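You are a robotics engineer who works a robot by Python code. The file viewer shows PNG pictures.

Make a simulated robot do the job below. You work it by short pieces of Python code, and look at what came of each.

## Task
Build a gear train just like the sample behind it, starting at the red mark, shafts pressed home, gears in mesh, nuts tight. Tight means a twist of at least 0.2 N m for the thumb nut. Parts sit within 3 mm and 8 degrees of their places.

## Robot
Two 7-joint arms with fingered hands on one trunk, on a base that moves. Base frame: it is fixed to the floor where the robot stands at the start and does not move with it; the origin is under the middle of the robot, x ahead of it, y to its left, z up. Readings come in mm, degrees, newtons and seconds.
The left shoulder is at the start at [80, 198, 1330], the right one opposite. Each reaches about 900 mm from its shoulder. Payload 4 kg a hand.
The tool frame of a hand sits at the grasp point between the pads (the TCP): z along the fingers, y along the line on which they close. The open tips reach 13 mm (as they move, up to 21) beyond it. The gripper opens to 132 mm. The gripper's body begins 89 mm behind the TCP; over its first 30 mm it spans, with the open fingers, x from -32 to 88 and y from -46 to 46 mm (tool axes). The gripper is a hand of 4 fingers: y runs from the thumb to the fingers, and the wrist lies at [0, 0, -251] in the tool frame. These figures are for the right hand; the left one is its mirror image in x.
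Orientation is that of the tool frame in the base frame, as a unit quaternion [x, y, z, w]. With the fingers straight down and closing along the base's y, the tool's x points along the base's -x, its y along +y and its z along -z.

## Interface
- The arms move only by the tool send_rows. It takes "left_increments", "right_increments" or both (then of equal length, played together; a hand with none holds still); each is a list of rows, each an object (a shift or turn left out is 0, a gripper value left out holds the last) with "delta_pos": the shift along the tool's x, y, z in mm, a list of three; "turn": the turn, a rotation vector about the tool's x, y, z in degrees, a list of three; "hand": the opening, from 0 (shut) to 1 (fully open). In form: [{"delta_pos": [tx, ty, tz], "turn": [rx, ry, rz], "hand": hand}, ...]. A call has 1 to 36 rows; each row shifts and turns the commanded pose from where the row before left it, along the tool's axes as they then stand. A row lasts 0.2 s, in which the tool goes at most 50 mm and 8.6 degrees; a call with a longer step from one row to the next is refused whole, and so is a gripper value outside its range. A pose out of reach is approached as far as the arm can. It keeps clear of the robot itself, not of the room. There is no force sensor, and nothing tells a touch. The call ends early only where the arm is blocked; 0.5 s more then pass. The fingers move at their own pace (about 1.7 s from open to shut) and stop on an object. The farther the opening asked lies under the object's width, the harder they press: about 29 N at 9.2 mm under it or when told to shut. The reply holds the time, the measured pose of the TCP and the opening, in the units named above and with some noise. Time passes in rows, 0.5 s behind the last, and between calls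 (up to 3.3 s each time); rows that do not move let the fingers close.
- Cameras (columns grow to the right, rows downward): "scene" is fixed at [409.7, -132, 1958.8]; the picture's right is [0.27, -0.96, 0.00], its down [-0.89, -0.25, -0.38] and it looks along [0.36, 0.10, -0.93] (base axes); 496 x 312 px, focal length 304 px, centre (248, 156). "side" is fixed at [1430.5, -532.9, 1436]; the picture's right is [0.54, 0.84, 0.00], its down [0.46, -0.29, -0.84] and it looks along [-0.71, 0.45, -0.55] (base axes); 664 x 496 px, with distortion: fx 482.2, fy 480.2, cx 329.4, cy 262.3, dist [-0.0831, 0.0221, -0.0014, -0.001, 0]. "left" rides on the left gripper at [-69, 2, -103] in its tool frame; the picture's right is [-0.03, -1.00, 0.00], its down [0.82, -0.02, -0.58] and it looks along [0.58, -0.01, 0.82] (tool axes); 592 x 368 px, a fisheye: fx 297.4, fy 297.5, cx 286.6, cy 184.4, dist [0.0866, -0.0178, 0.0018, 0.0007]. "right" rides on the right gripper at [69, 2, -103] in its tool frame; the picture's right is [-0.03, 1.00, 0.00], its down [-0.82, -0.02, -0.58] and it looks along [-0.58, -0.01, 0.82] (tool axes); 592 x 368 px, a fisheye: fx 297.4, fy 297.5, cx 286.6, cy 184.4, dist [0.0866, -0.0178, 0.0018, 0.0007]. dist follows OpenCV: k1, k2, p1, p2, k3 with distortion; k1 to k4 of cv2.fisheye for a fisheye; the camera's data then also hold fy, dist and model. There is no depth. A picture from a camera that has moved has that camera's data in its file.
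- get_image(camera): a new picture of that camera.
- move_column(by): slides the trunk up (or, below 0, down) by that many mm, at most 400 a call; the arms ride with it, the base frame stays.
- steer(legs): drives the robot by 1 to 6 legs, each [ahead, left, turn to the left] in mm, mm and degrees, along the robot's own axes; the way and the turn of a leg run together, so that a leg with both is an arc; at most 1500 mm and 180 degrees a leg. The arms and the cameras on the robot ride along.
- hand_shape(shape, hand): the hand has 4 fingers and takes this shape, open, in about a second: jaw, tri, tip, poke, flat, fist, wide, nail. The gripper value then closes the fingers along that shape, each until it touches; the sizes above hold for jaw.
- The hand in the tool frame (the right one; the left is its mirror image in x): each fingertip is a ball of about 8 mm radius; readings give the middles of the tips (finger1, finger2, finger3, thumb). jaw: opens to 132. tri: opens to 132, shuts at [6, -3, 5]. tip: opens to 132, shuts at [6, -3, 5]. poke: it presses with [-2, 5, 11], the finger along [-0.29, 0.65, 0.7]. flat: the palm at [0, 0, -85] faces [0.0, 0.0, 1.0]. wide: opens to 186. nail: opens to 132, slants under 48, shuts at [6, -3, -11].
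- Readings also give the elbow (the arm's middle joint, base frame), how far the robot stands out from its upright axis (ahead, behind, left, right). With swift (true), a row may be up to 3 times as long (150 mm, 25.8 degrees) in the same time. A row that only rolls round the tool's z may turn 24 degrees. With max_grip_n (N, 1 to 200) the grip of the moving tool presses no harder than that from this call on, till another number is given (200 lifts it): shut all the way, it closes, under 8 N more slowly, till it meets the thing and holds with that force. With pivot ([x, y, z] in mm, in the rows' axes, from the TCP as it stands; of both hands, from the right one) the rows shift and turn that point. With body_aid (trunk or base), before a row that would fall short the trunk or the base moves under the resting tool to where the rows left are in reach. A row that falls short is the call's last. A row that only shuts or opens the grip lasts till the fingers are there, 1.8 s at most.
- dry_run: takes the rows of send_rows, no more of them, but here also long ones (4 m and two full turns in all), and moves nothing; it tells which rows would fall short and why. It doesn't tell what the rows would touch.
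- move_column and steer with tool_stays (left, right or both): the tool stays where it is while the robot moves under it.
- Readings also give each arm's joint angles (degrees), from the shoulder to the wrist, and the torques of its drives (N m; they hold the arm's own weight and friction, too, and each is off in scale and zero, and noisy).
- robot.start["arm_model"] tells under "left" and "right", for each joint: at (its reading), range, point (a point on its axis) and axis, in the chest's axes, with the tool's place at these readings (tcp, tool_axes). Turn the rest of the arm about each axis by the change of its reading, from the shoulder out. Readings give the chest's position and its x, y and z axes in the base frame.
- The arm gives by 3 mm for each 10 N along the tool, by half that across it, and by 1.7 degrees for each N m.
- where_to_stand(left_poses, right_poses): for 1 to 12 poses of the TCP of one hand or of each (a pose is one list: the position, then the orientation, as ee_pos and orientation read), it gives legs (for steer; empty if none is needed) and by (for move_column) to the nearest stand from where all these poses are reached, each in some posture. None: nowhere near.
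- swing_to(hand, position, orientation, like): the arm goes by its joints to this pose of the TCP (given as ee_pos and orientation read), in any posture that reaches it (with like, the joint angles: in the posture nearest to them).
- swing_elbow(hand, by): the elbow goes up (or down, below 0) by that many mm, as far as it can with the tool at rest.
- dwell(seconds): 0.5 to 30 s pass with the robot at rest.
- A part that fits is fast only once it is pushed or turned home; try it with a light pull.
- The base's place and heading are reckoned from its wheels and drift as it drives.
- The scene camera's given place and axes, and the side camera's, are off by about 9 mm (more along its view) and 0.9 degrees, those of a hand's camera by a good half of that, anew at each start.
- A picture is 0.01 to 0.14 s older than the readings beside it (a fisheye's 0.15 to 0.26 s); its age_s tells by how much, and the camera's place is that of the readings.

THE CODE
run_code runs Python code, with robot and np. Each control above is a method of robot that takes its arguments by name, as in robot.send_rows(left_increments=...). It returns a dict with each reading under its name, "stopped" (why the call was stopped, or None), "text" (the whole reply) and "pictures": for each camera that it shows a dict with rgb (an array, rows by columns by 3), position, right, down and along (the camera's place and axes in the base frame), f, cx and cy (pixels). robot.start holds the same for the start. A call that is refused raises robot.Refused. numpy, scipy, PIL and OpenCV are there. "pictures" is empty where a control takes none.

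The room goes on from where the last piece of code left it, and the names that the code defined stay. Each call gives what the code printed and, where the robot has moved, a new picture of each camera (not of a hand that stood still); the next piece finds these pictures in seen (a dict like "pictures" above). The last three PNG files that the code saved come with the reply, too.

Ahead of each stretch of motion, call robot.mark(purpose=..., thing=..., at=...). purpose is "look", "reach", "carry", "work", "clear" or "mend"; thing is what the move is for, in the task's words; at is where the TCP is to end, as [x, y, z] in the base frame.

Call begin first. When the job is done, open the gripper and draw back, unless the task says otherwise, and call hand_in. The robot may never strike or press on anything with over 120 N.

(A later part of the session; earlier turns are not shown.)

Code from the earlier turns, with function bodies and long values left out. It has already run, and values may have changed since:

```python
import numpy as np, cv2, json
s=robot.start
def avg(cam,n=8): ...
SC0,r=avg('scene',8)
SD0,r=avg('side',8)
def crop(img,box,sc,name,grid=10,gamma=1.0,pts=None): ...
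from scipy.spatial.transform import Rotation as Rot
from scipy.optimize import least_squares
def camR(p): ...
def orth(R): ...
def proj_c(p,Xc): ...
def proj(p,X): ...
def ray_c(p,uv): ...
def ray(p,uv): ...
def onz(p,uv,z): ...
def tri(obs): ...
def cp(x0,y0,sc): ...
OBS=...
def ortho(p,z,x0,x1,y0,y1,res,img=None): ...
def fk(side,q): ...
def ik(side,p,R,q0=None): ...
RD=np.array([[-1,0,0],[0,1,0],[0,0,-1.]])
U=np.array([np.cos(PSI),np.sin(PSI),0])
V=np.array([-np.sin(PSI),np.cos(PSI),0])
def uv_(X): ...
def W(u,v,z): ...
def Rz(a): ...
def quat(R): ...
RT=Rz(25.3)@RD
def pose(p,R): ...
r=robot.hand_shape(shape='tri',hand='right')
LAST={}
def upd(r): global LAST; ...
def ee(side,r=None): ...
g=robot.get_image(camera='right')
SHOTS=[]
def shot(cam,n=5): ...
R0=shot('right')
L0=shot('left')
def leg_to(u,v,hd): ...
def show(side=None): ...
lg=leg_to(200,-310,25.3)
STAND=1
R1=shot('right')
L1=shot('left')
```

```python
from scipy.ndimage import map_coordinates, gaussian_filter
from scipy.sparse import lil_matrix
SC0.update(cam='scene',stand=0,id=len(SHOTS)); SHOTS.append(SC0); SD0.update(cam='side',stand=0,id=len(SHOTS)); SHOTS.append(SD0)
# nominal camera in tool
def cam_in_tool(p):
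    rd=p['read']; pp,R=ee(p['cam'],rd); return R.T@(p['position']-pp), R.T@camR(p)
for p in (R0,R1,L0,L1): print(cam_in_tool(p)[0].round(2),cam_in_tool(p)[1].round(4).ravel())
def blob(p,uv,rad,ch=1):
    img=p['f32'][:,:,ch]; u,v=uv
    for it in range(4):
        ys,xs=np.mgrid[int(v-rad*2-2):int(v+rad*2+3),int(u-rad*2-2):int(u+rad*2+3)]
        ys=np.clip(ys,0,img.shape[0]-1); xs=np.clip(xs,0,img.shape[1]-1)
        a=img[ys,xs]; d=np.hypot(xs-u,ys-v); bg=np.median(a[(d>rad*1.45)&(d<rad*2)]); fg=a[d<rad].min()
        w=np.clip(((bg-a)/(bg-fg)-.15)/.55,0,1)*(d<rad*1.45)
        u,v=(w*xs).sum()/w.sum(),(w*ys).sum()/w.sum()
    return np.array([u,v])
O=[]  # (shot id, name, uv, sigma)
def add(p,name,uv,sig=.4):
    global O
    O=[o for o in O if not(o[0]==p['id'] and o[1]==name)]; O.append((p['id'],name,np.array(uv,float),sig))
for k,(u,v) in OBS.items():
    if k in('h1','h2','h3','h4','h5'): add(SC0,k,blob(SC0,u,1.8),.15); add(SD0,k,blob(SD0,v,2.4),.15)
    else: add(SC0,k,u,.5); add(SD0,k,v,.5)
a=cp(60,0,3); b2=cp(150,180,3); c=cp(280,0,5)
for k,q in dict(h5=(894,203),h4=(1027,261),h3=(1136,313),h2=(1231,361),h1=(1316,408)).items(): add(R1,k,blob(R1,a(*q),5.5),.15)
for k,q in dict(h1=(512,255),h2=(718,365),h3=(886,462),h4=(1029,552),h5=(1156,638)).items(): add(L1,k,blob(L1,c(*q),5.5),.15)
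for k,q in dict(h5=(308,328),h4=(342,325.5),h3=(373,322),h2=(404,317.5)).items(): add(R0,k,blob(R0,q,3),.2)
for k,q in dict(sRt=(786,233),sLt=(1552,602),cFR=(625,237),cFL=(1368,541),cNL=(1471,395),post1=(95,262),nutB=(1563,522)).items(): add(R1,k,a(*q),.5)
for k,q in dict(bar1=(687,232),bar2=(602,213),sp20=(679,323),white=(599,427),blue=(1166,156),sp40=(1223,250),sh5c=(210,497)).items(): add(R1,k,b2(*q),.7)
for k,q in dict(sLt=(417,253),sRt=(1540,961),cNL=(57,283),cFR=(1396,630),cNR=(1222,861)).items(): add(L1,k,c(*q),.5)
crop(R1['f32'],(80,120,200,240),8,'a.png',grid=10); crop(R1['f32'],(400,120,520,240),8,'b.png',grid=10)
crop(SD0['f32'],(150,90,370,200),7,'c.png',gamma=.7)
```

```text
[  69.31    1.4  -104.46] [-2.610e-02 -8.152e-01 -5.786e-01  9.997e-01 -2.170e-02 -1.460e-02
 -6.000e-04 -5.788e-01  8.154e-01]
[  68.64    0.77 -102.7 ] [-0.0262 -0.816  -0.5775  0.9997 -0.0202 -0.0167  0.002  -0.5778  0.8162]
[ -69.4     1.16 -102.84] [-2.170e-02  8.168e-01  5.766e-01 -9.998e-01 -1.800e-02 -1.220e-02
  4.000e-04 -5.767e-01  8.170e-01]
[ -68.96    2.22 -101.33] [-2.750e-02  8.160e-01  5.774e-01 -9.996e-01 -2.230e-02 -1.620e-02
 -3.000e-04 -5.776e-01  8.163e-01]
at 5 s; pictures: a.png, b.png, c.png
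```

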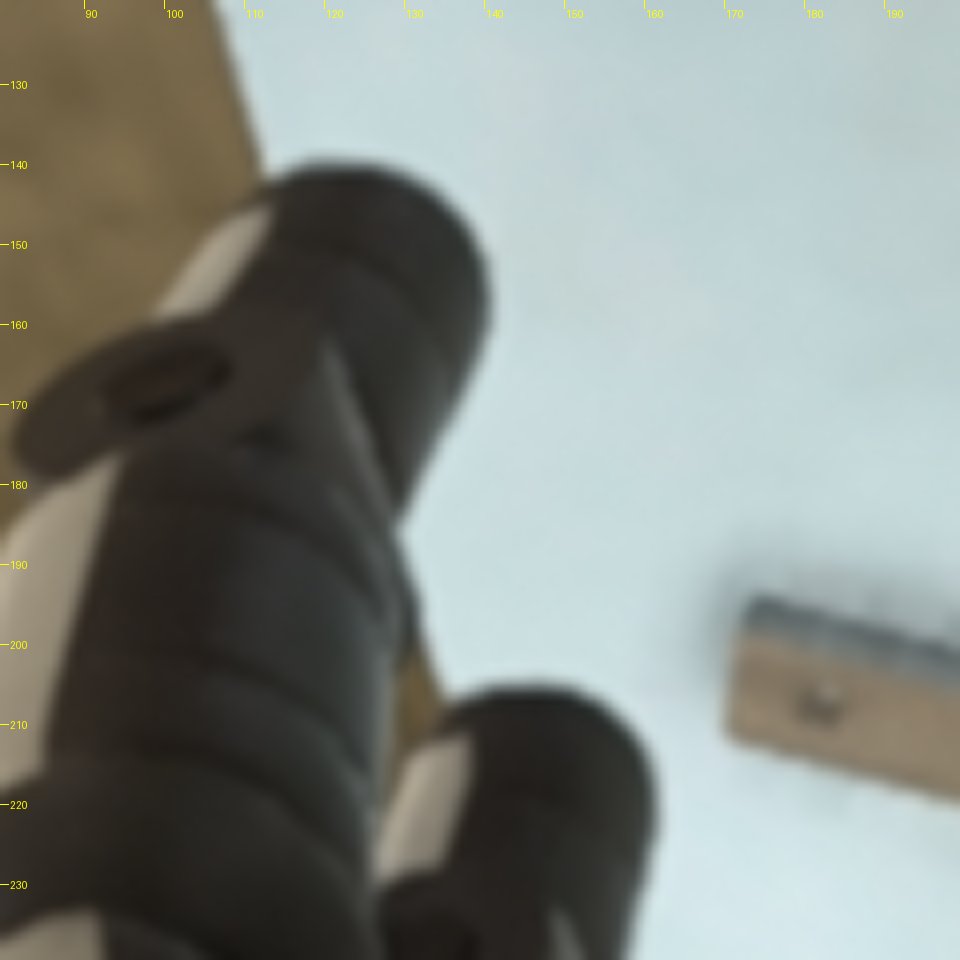

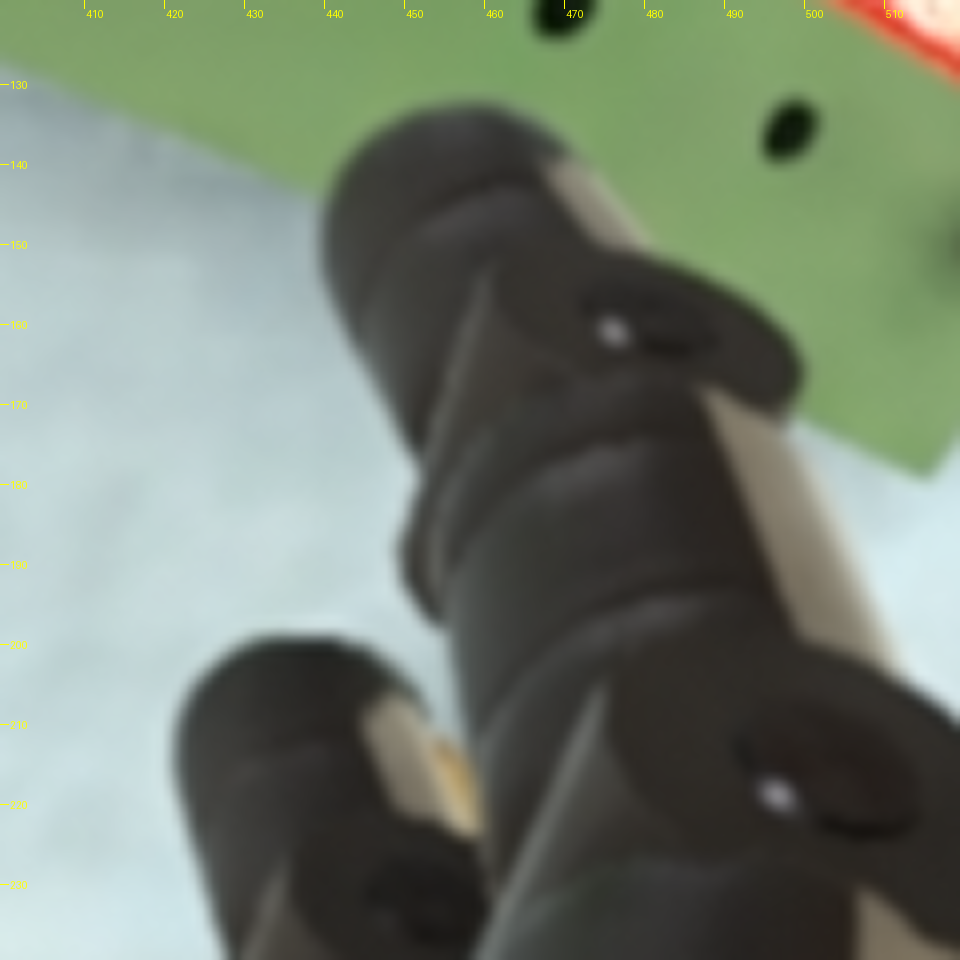

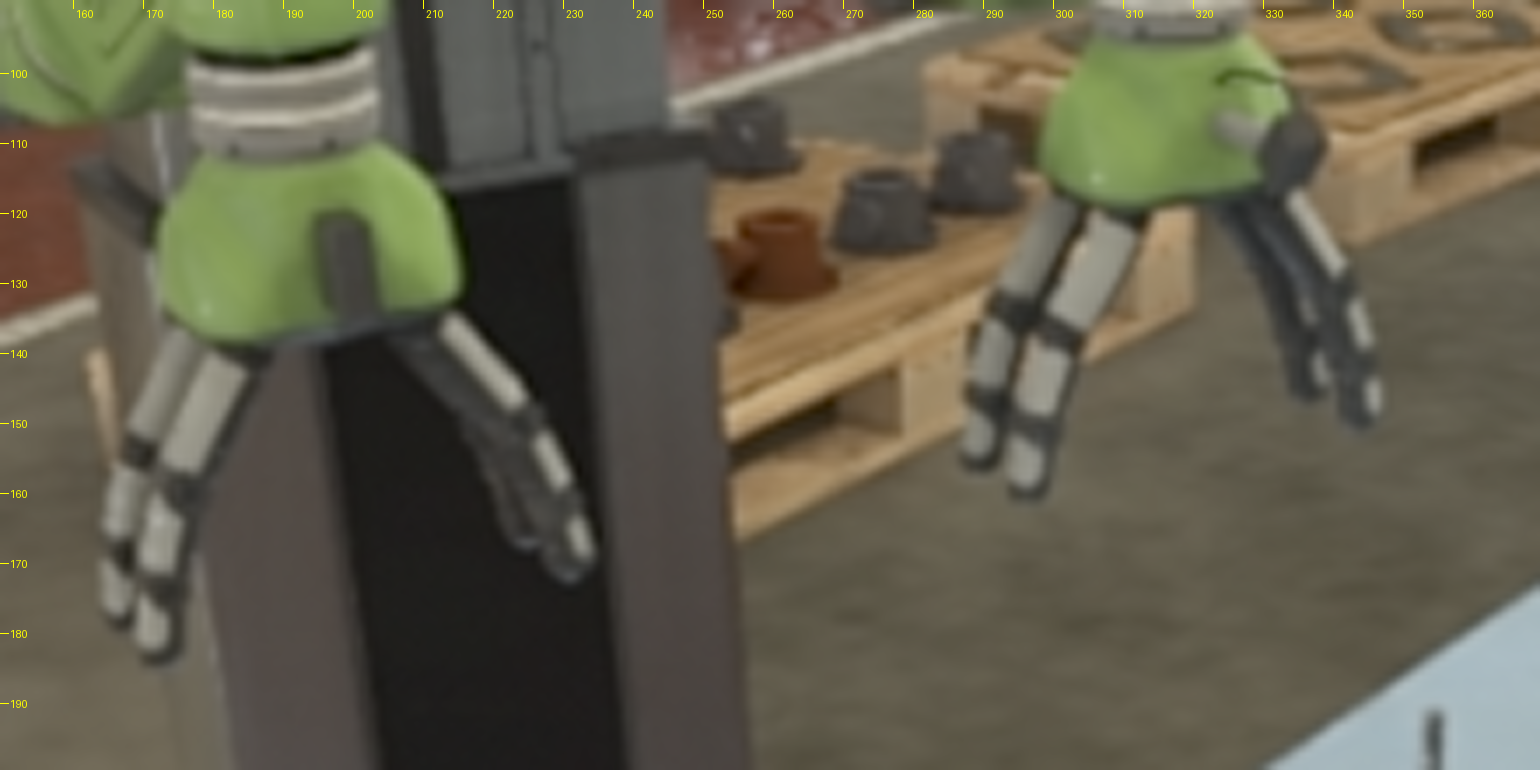

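```python
def fk_base(side,rd):
    p,R,pts=fk(side,rd[side+'_joint angles']); C=np.array(rd['chest axes']).T; c=np.array(rd['chest position'])
    return c+C@p, C@R
for p in (R0,R1,L0,L1):
    rd=p['read']; sd=p['cam']; f,Rf=fk_base(sd,rd); print(sd,'ee',rd[sd+'_ee_pos'],'fk',f.round(1),'cam',p['position'],'cam in fk tool',(Rf.T@(p['position']-f)).round(1))
def nomcam(side):
    sg=1 if side=='right' else -1
    al=np.array([-.5775*sg,-.0146,.8162]); rt=np.array([-.026,.9997*sg,0]); al/=np.linalg.norm(al); rt-=al*(rt@al); rt/=np.linalg.norm(rt)
    return np.array([69.*sg,1.7,-103.]),np.c_[rt,np.cross(al,rt),al]
NOM={sd:nomcam(sd) for sd in('left','right')}; print(NOM)
def samp(img,uv,order=3):
    return map_coordinates(img,[uv[...,1],uv[...,0]],order=order,mode='nearest')
def edges(img,P,N,w=3,sign=0,step=.25):
    """subpixel edge along normals N at points P. img may be colour (sign=0) or grey"""
    t=np.arange(-w,w+1e-6,step); uv=P[:,None,:]+t[None,:,None]*N[:,None,:]
    if img.ndim==3:
        g=np.stack([np.gradient(samp(img[:,:,c],uv),axis=1) for c in range(3)],-1)/step
        g=np.linalg.norm(g,axis=-1)/np.sqrt(3) if sign==0 else sign*g.mean(-1)
    else:
        g=np.gradient(samp(img,uv),axis=1)/step; g=np.abs(g) if sign==0 else sign*g
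    k=g[:,2:-2].argmax(1)+2; out=np.zeros(len(P)); st=g[np.arange(len(P)),k]
    for i in range(len(P)):
        lo=k[i]; hi=k[i]
        while lo>0 and g[i,lo-1]>.5*st[i] and g[i,lo-1]<=g[i,lo]: lo-=1
        while hi<len(t)-1 and g[i,hi+1]>.5*st[i] and g[i,hi+1]<=g[i,hi]: hi+=1
        ww=g[i,lo:hi+1]-.5*st[i]; out[i]=(ww*t[lo:hi+1]).sum()/max(ww.sum(),1e-9) if st[i]>0 else 0
    return P+out[:,None]*N,st
def tipfit(p,c,rad,a0,a1):
    c=np.array(c,float); ang=np.radians(np.linspace(a0,a1,30)); N=np.c_[np.cos(ang),np.sin(ang)]
    E,st=edges(p['f32'],c+rad*N,N,w=4,sign=1)
    d=ray_c(p,E)
    def f(x):
        e=ray_c(p,x[:2])[0]; return 297*(np.arccos(d@e)-x[2])
    r=least_squares(f,[c[0],c[1],rad/297],loss='soft_l1',f_scale=.2)
    return r.x[:2],8/np.sin(r.x[2]),np.std(r.fun),E
TIPE=[]
for p,lst in ((R1,[(3,(122.5,158),18,-120,20),(2,(146,220),15.5,-120,10),(0,(458,150.5),18,-200,-55),(1,(437,214),15.5,-195,-55)]),):
    for i,c,rad,a0,a1 in lst:
        uv,dist,sd_,E=tipfit(p,c,rad,a0,a1); t,Rn=NOM[p['cam']]
        tip=np.array(p['read'][p['cam']+'_fingertips'][i]); Xc=Rn.T@(tip-t)
        print(i,uv.round(2),round(dist,1),round(sd_,2),'pred',proj_c(p,Xc).round(1),np.linalg.norm(Xc).round(1))
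        TIPE.append((p['cam'],tip,ray_c(p,E)))
crop(L1['f32'],(60,90,180,210),8,'a.png',grid=10,gamma=.6); crop(L1['f32'],(400,100,520,220),8,'b.png',grid=10,gamma=.6)
```

```text
right ee [337.4, -190.4, 986.7] fk [ 337.  -190.9  985.7] cam [ 268.3 -189.  1091.3] cam in fk tool [  68.8    1.9 -105.5]
right ee [702.6, -222.3, 1047.0] fk [ 702.2 -222.7 1046.8] cam [ 640.7 -251.6 1149.8] cam in fk tool [  68.1    0.8 -103. ]
left ee [364.7, 131.5, 986.8] fk [364.3 130.9 985.8] cam [ 434.3  132.8 1089.5] cam in fk tool [ -69.9    1.8 -103.8]
left ee [587.6, 79.8, 1048.2] fk [ 586.3   79.2 1046.9] cam [ 649.   111.7 1149.4] cam in fk tool [ -70.4    2.  -102.7]
{'left': (array([ -69. ,    1.7, -103. ]), array([[-2.57568066e-02,  8.15964215e-01,  5.77528343e-01],
       [-9.99668180e-01, -2.12214360e-02, -1.46007165e-02],
       [ 3.42318563e-04, -5.77712775e-01,  8.16240058e-01]])), 'right': (array([  69. ,    1.7, -103. ]), array([[-2.57568066e-02, -8.15964215e-01, -5.77528343e-01],
       [ 9.99668180e-01, -2.12214360e-02, -1.46007165e-02],
       [-3.42318563e-04, -5.77712775e-01,  8.16240058e-01]]))}
3 [122.8  157.91] 140.9 0.14 pred [[116.4 141. ]] 141.3
2 [145.99 220.8 ] 158.4 0.17 pred [[138.9 204.1]] 157.8
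0 [457.13 150.35] 145.3 0.09 pred [[459.3 131.2]] 138.8
1 [436.85 214.44] 160.3 0.19 pred [[437.5 198. ]] 156.4
at 5 s; pictures: a.png, b.png
```

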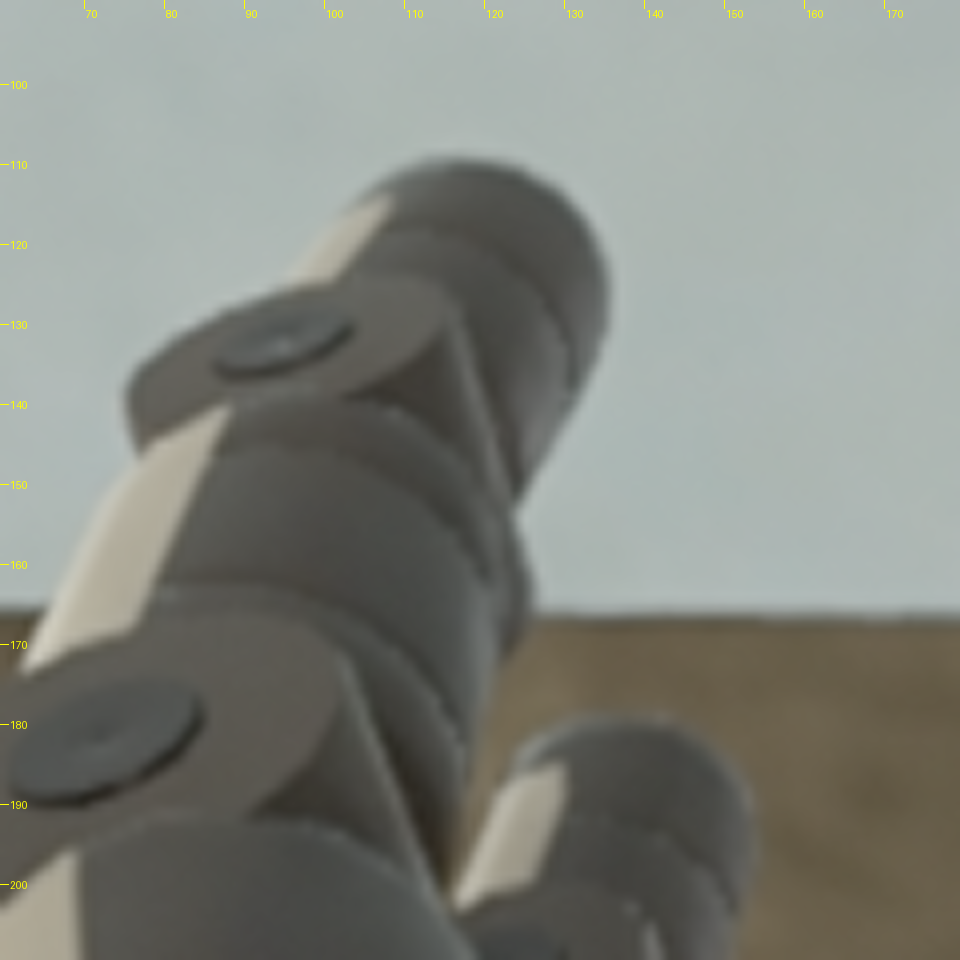

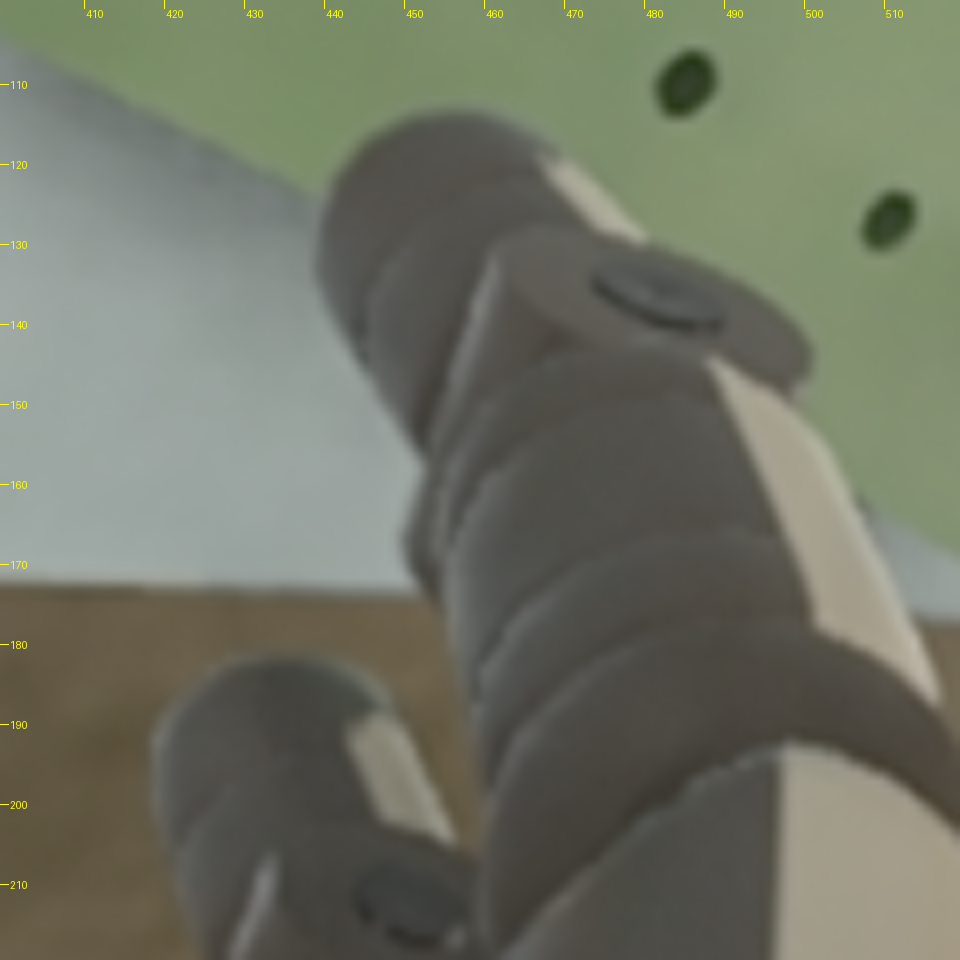

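```python
for p,lst in ((L1,[(1,(117,127),18,-130,20),(2,(138,194.5),15.5,-130,10),(0,(457,131),18,-200,-55),(3,(434,197),15.5,-195,-55)]),):
    for i,c,rad,a0,a1 in lst:
        ang=np.radians(np.linspace(a0,a1,30)); N=np.c_[np.cos(ang),np.sin(ang)]
        E,st=edges(p['f32'],np.array(c)+rad*N,N,w=2.5,sign=0)
        tips=np.array(p['read']['left_fingertips']); t,Rn=NOM['left']; pr=proj_c(p,(tips-t)@Rn); j=np.argmin(np.linalg.norm(pr-c,axis=1))
        print(j,c,pr[j].round(1),np.std(np.linalg.norm(E-c,axis=1)).round(2)); TIPE.append(('left',tips[j],ray_c(p,E)))
SD1b=cp(150,90,7)
# fingertips seen by the side camera at the start (known base positions)
KNOWN={}
def tipw(rd,side,i):
    p,R=ee(side,rd); return p+R@np.array(rd[side+'_fingertips'][i])
for side,i,q in (('right',2,(159,641)),('right',3,(121,608)),('right',1,(571,561)),('left',3,(1028,477)),('left',2,(982,451)),('left',0,(1360,408)),('left',1,(1310,384))):
    nm='tip0_%s%d'%(side,i); KNOWN[nm]=tipw(s,side,i); add(SD0,nm,SD1b(*q),.5); print(nm,proj(SD0,KNOWN[nm]).round(1),SD1b(*q).round(1))
CAL={'right':np.zeros(6),'left':np.zeros(6),'scene':np.zeros(6),'side':np.zeros(6)}; DR={0:np.zeros(3)}; SH={}; PT={}
STPOS={0:np.zeros(3),1:np.array([313.2,-194.9,0])}; STSIG={1:(6,.6)}
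def applyc(p,cal=None,dr=None,sh=None):
    cal=CAL[p['cam']] if cal is None else cal
    R=camR(p); pos=p['position']
    pos=pos+R@cal[:3]; R=R@Rot.from_rotvec(np.radians(cal[3:6])).as_matrix()
    if p['cam'] in('left','right'):
        if sh is not None: pos=pos+sh[:3]; R=Rot.from_rotvec(np.radians(sh[3:])).as_matrix()@R
        if dr is not None:
            c=STPOS[p['stand']]; Z=Rz(dr[2]); pos=c+Z@(pos-c)+np.r_[dr[:2],0]; R=Z@R
    q=dict(p); q['position']=pos; q['right'],q['down'],q['along']=R.T; return q
def cw(p): return applyc(p,None,DR.get(p['stand']),SH.get(p['id']))   # world camera
def BA(verbose=True,shsig=(.35,.06)):
    ids=sorted({o[0] for o in O}); hid=[i for i in ids if SHOTS[i]['cam'] in('left','right')]
    cnt={}
    for o in O: cnt[o[1]]=cnt.get(o[1],0)+1
    names=[n for n in cnt if cnt[n]>1 and n not in KNOWN]
    sts=sorted(STSIG); cams=list(CAL)
    for n in names:
        if n not in PT: PT[n]=tri([(cw(SHOTS[o[0]]),o[2]) for o in O if o[1]==n])[0]
    x0=np.r_[np.concatenate([CAL[c] for c in cams]),np.concatenate([DR.get(k,np.zeros(3)) for k in sts]),np.concatenate([SH.get(i,np.zeros(6)) for i in hid]),np.concatenate([PT[n] for n in names])]
    by={i:[o for o in O if o[0]==i and (o[1] in names or o[1] in KNOWN)] for i in ids}
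    def un(x):
        k=0; C={c:x[6*j:6*j+6] for j,c in enumerate(cams)}; k=24
        D={st:x[k+3*j:k+3*j+3] for j,st in enumerate(sts)}; D[0]=np.zeros(3); k+=3*len(sts)
        S={i:x[k+6*j:k+6*j+6] for j,i in enumerate(hid)}; k+=6*len(hid)
        P={n:x[k+3*j:k+3*j+3] for j,n in enumerate(names)}; P.update(KNOWN); return C,D,S,P
    def f(x,rep=False):
        C,D,S,P=un(x); res=[]
        for i in ids:
            if not by[i]: continue
            p=SHOTS[i]; q=applyc(p,C[p['cam']],D.get(p['stand']),S.get(i))
            e=proj(q,np.array([P[o[1]] for o in by[i]]))-np.array([o[2] for o in by[i]])
            if rep: print(i,p['cam'],'rms',np.sqrt((e**2).mean()).round(2),[(o[1],ee_.round(1).tolist()) for o,ee_ in zip(by[i],e) if np.abs(ee_).max()>2.5*o[3]])
            res.append((e/np.array([o[3] for o in by[i]])[:,None]).ravel())
        for cam,tip,d in TIPE:
            t,Rn=NOM[cam]; c=C[cam]; R=Rn@Rot.from_rotvec(np.radians(c[3:])).as_matrix(); X=R.T@(tip-t-Rn@c[:3]); n=np.linalg.norm(X)
            e=n*(np.arccos(d@X/n)-np.arcsin(8/n)); res.append(e/(.4*np.sqrt(len(e)/2)))
            if rep: print('tip',cam,tip,e.mean().round(2),e.std().round(2))
        for c in cams: res.append(C[c]/(np.r_[4,4,4,.45,.45,.45] if c in('left','right') else np.r_[7,7,12,.8,.8,.8]))
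        for st in sts:
            pv=D[st-1]; dv=STPOS[st]-STPOS[st-1]; pr=np.r_[pv[:2]+(Rz(pv[2])@dv-dv)[:2],pv[2]]
            res.append((D[st]-pr)/np.r_[STSIG[st][0],STSIG[st][0],STSIG[st][1]])
        for i in hid: res.append(S[i]/np.r_[[shsig[0]]*3,[shsig[1]]*3])
        if 'h1' in P:
            zs=np.array([P[n][2] for n in('h1','h2','h3','h4','h5','cFL','cFR','cNL','cNR')]); res.append((zs-zs.mean())/.1)
            res.append((P['sLt'][2:]-P['sRt'][2:])/.2)
        return np.concatenate(res)
    r=least_squares(f,x0,loss='soft_l1',f_scale=2,max_nfev=25,x_scale='jac')
    C,D,S,P=un(r.x); CAL.update(C); DR.update(D); SH.update(S); PT.update({n:P[n] for n in names})
    if verbose:
        f(r.x,True); sg=np.sqrt(np.diag(np.linalg.pinv(r.jac.T@r.jac)))
        for j,c in enumerate(cams): print(c,CAL[c].round(2),'+-',sg[6*j:6*j+6].round(2))
        print('drift',{k:v.round(2).tolist() for k,v in DR.items()}); print('shots',{k:v.round(2).tolist() for k,v in SH.items()})
BA()
for k,X in PT.items(): print(k,np.round([X@U,X@V,X[2]],1),end='; ')
```

```text
0 (117, 127) [118.1 134. ] 0.46
1 (138, 194.5) [135.7 200.5] 0.71
3 (457, 131) [457.7 141.2] 0.34
2 (434, 197) [432.4 205.6] 0.66
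tip0_right2 [[181.  180.9]] [172.2 181.1]
tip0_right3 [[176.5 176. ]] [166.8 176.4]
tip0_right1 [[239. 168.]] [231.1 169.6]
tip0_left3 [[304.7 157.7]] [296.4 157.6]
tip0_left2 [[298.2 153.5]] [289.8 153.9]
tip0_left0 [[351.3 147.4]] [343.8 147.8]
tip0_left1 [[344.2 143.3]] [336.6 144.4]
0 right rms 0.06 []
2 right rms 0.18 []
3 left rms 0.14 []
6 scene rms 0.22 []
7 side rms 0.23 []
tip right [ 17.9 -74.1   4.8] 0.36 0.3
tip right [-17.5 -74.3   4.9] -0.04 0.54
tip right [19.1 74.4  4.2] 0.22 0.27
tip right [-17.7  74.1   5.2] -0.28 0.15
tip left [-17.1  73.5   5.5] 0.19 0.32
tip left [18.8 74.2  4.6] 0.02 0.51
tip left [-17.7 -74.8   5.1] 0.26 0.26
tip left [ 18.6 -73.7   5.1] -0.47 0.33
right [-2.38 -6.59 -3.54  0.61  0.3  -0.1 ] +- [0.43 0.41 0.43 0.15 0.12 0.09]
left [-0.57  1.85  0.08 -0.64  0.07  0.73] +- [0.49 0.54 0.43 0.21 0.14 0.11]
scene [ 6.51 -2.14  3.2  -0.05 -0.12  0.26] +- [4.79 4.52 2.18 0.24 0.25 0.17]
side [7.9  6.38 0.04 0.34 0.6  0.1 ] +- [4.19 2.81 2.55 0.12 0.18 0.12]
drift {0: [0.0, 0.0, 0.0], 1: [-6.82, 5.51, -0.04]}
shots {0: [-0.04, 0.02, -0.2, -0.02, 0.04, 0.01], 2: [0.01, 0.22, 0.09, 0.06, -0.02, 0.0], 3: [-0.03, -0.2, 0.09, -0.04, 0.01, -0.01]}
h1 [ 583.2 -257.4  881.1]; h2 [ 566.7 -302.   881.1]; h3 [ 551.  -344.3  881. ]; h4 [ 535.4 -386.4  881.1]; h5 [ 518.8 -431.1  881.1]; sLb [ 599.5 -212.5  881.7]; sLt [ 599.7 -213.3  981.7]; sRb [ 502.9 -476.4  882.1]; sRt [ 502.8 -475.8  981.7]; cFL [ 643.3 -203.2  881.1]; cFR [ 529.2 -512.1  881.1]; cNR [ 458.9 -485.4  881.1]; cNL [ 573.2 -176.   881. ]; post1 [ 510.9 -653.5  933.2]; blue [744.6 -97.2 880.7]; brown [ 811.1 -251.8  892.9]; white [ 923.3 -394.4  892.9]; black [1054.3 -315.   892.4]; grey [ 936.6 -637.4  879.3]; sp40 [808.9 -20.1 901. ]; sp30 [ 718.9 -268.1  891.7]; sp20 [ 842.9 -360.6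  880.2]; sp10 [ 933.6 -310.7  868. ]; nutA [ 855.7 -124.3  872.7]; nutB [639.  -59.4 873.1]; bar1 [ 784.2 -365.7  868.5]; bar2 [ 768.  -410.   868.3]; sh1 [1038.3 -461.2  965.9]; sh2 [1038. -505.  967.]; sh3 [1037.8 -548.7  966.5]; sh4 [1037.7 -592.6  965.9]; sh5 [1037.5 -636.8  966. ]; sh5c [1038.3 -637.7  881.9]; rkNL [1061.6 -438.3  878.8]; rkFR [1062.6 -660.2  878.4]; SnutR [ 957.4 -196.  1108.6]; SnutL [ 961.1   83.3 1108.4]; wallR [1011.  -239.9 1146.6]; wallL [1014.5  127.9 1148.3]; boxNR [ 910.7 -238.8  859.3]; screwNR [ 921.8 -229.7  992. ]; screwFR [ 993.1 -230.1  991.5];
at 5 s; pictures: none, as the robot has not moved
```

```python
from scipy.spatial.transform import Slerp
from scipy.interpolate import PchipInterpolator
CMD={}; HAND={'left':1.0,'right':1.0}; LOG=[]
def resync(side=None):
    for sd in(['left','right'] if side is None else [side]): CMD[sd]=ee(sd)
def Rdown(yaw): return Rz(yaw)@RD
def plan(side,wps,n=None,v=40,w=7,ease=True,hand=None,hspan=(0,1),start=None):
    """wps: list of (p,R or None) in the readings' base frame -> list of (p,R,hand)"""
    p0,R0_=CMD[side] if start is None else start; Ps=[p0]; Rs=[R0_]
    for p,R in wps: Ps.append(np.array(p,float)); Rs.append(Rs[-1] if R is None else R)
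    Ps=np.array(Ps); rr=Rot.from_matrix(np.array(Rs))
    dl=np.linalg.norm(np.diff(Ps,axis=0),axis=1); da=np.degrees((rr[:-1].inv()*rr[1:]).magnitude())
    ds=np.maximum(np.maximum(dl/v,da/w),1e-3); S=np.r_[0,np.cumsum(ds)]
    if n is None: n=int(np.ceil(S[-1]*(1.0 if not ease else 1.0)+(1.5 if ease and S[-1]>1.5 else 0)))
    n=max(n,1); t=np.arange(1,n+1)/n
    if ease and n>=4:
        vv=np.ones(n); vv[0]=vv[-1]=.4; 
        if n>=6: vv[1]=vv[-2]=.8
        t=np.cumsum(vv)/vv.sum()
    t=np.clip(t,0,1); pi=PchipInterpolator(S,Ps) if len(Ps)>2 else (lambda x:Ps[0]+np.outer(x/S[-1],Ps[1]-Ps[0]))
    PP=pi(t*S[-1]); RR=Slerp(S,rr)(np.clip(t*S[-1],0,S[-1])).as_matrix()
    h0=HAND[side]; out=[]
    for i in range(n):
        h=None
        if hand is not None: h=h0+(hand-h0)*np.clip(((i+1)/n-hspan[0])/max(hspan[1]-hspan[0],1e-6),0,1)
        out.append((PP[i],RR[i],h))
    return out
def to_rows(side,path):
    p,R=CMD[side]; rows=[]
    for p1,R1_,h in path:
        row={'delta_pos':[float(x) for x in R.T@(p1-p)],'turn':[float(x) for x in np.degrees(Rot.from_matrix(R.T@R1_).as_rotvec())]}
        if h is not None: row['hand']=float(np.clip(h,0,1))
        rows.append(row); p,R=p1,R1_
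    return rows
def run(right=None,left=None,dry=False,**kw):
    paths={k:list(v) for k,v in(('right',right),('left',left)) if v}
    n=max(len(v) for v in paths.values())
    for k in paths: paths[k]+= [(paths[k][-1][0],paths[k][-1][1],None)]*(n-len(paths[k]))
    args={k+'_increments':to_rows(k,v) for k,v in paths.items()}
    if dry: return robot.dry_run(**args)['text']
    r=upd(robot.send_rows(**args,**kw))
    for k,v in paths.items():
        CMD[k]=(v[-1][0],v[-1][1]); hs=[x[2] for x in v if x[2] is not None]
        if hs: HAND[k]=hs[-1]
        p,R=ee(k); e=p-CMD[k][0]; er=np.degrees(Rot.from_matrix(R@CMD[k][1].T).as_rotvec())
        ce=None
        if k in r['pictures']:
            pc=r['pictures'][k]; Rt=orth(camR(pc))@NOM[k][1].T; ce=(pc['position']-Rt@NOM[k][0]-CMD[k][0]).round(1)
        print(k,'t',r['t'],'uvz',np.round([p@U,p@V,p[2]],1),'err',e.round(1),er.round(1),'camerr',ce,'w',r[k+'_width'],'chest',r['chest position'][2],'stop',r['stopped'])
        LOG.append((k,CMD[k],r))
    if r['stopped']: print(r['text'])
    return r
def mark(purpose,thing,at): robot.mark(purpose=purpose,thing=thing,at=[float(x) for x in at])
resync()
for sd in('left','right'): CMD[sd]=(CMD[sd][0],Rdown(25.8))
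pr=plan('right',[(W(800,-468,1035),Rdown(25.8))],n=15,hand=40/132)
pl=plan('left',[(W(620,-50,1047),Rdown(25.8+90))],n=15)
print(run(pr,pl,dry=True))
```

```text
left hand would fall short: row 13 (row 13: the arm would meet the robot's body; short by 8.0 mm and 5.0 degrees; another posture of the arm reaches the last pose; with body_aid the robot looks for a place from which the rows are in reach)
left fingertips at the last pose, as now bent (base frame): [[505.0, 204.0, 1041.0], [520.0, 172.0, 1041.0], [654.0, 236.0, 1041.0], [638.0, 269.0, 1041.0]]
right fingertips at the last pose, as now bent (base frame): [[873.0, -22.0, 1030.0], [905.0, -7.0, 1030.0], [970.0, -140.0, 1030.0], [937.0, -156.0, 1030.0]]
at 5 s; pictures: scene, side
```

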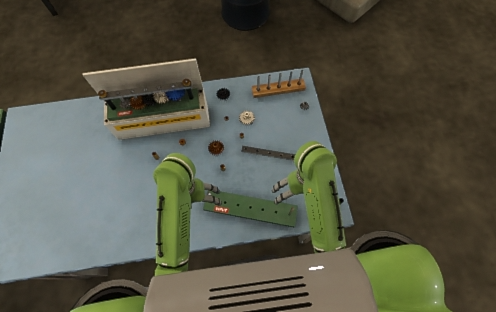

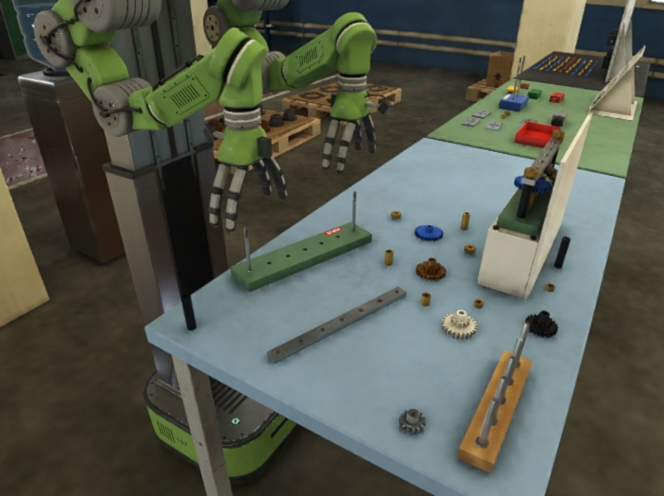

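```python
for (u,v,z,yaw) in [(620,-50,1047,0),(620,-50,1020,90),(660,-50,1030,90),(700,-50,1030,90),(620,-50,1000,90),(660,-50,1030,70),(620,-50,1030,60)]:
    pl=plan('left',[(W(u,v,z),Rdown(25.8+yaw))],n=15)
    print((u,v,z,yaw),run(None,pl,dry=True).split('\n')[0])
```

```text
(620, -50, 1047, 0) left hand would fall short: row 13, 14, 15 (row 13: the arm would meet the robot's body; short by 11.0 mm and 0.0 degrees; another posture of the arm reaches the last pose; with body_aid the robot looks for a place from which the rows are in reach)
(620, -50, 1020, 90) every row is in reach
(660, -50, 1030, 90) every row is in reach
(700, -50, 1030, 90) every row is in reach
(620, -50, 1000, 90) every row is in reach
(660, -50, 1030, 70) every row is in reach
(620, -50, 1030, 60) every row is in reach
at 5 s; pictures: scene, side
```

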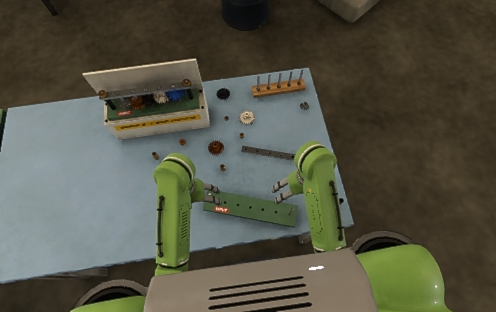

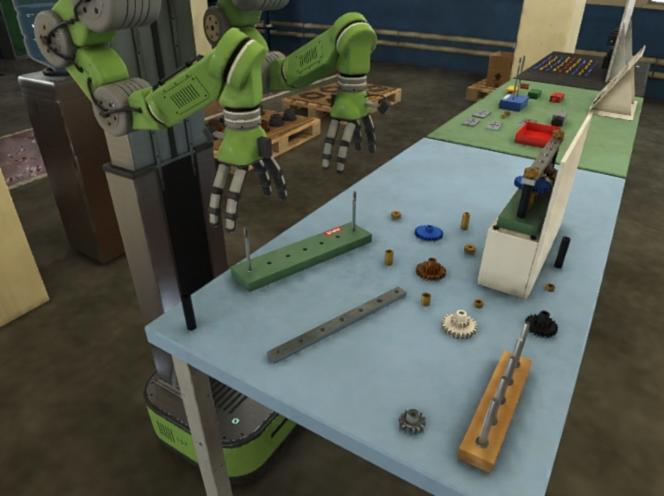

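```python
pl=plan('left',[(W(605,-50,1010),Rdown(25.8+90))],n=14)
pr=plan('right',[(W(800,-468,1035),Rdown(25.8))],n=14,hand=40/132)
t=run(pr,pl,dry=True); print(t.split('\n')[0])
if t.startswith('every'):
    mark('reach','first shaft',W(1038,-461,955))
    run(pr,pl); show()
    R2=shot('right'); L2=shot('left'); SD2=shot('side')
    crop(R2['f32'],(0,0,592,368),3,'a.png',grid=20,gamma=.8); crop(L2['f32'],(0,0,592,368),3,'b.png',grid=20,gamma=.8)
```

```text
every row is in reach
right t 8.6 uvz [ 798.9 -467.  1034.1] err [-1.4  0.4 -0.9] [-0.1  0.2 -0. ] camerr None w 32.8 chest 1389.1 stop None
left t 8.6 uvz [ 602.9  -48.4 1008.4] err [-2.6  0.6 -1.6] [-0.2 -0.1  0. ] camerr None w 131.9 chest 1389.1 stop None
t 8.6 stop None base [ 200. -310.] 25.8 chest z 1389.1
left [ 565.7  213.9 1008.4] uv [602.9 -48.4] z-axis [ 0.002 -0.004 -1.   ] yaw 115.8 w 131.9 q [11.1, -36.3, 79.0, 74.0, 110.6, 158.9, -80.6] 
   tips [[-17.1, 73.5, 5.5], [18.8, 74.2, 4.6], [18.6, -73.7, 5.1], [-17.7, -74.8, 5.1]]
right [ 921.9  -80.8 1034.1] uv [ 798.9 -467. ] z-axis [-0.004 -0.001 -1.   ] yaw 25.8 w 32.8 q [-4.1, 16.9, 56.5, 36.7, 124.1, 142.6, 38.3] 
   tips [[18.5, 17.1, 2.1], [-17.6, 17.0, 1.9], [-17.5, -16.2, 1.7], [18.8, -21.4, 3.1]]
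at 9 s; pictures: scene, right, left, side, a.png, b.png
```

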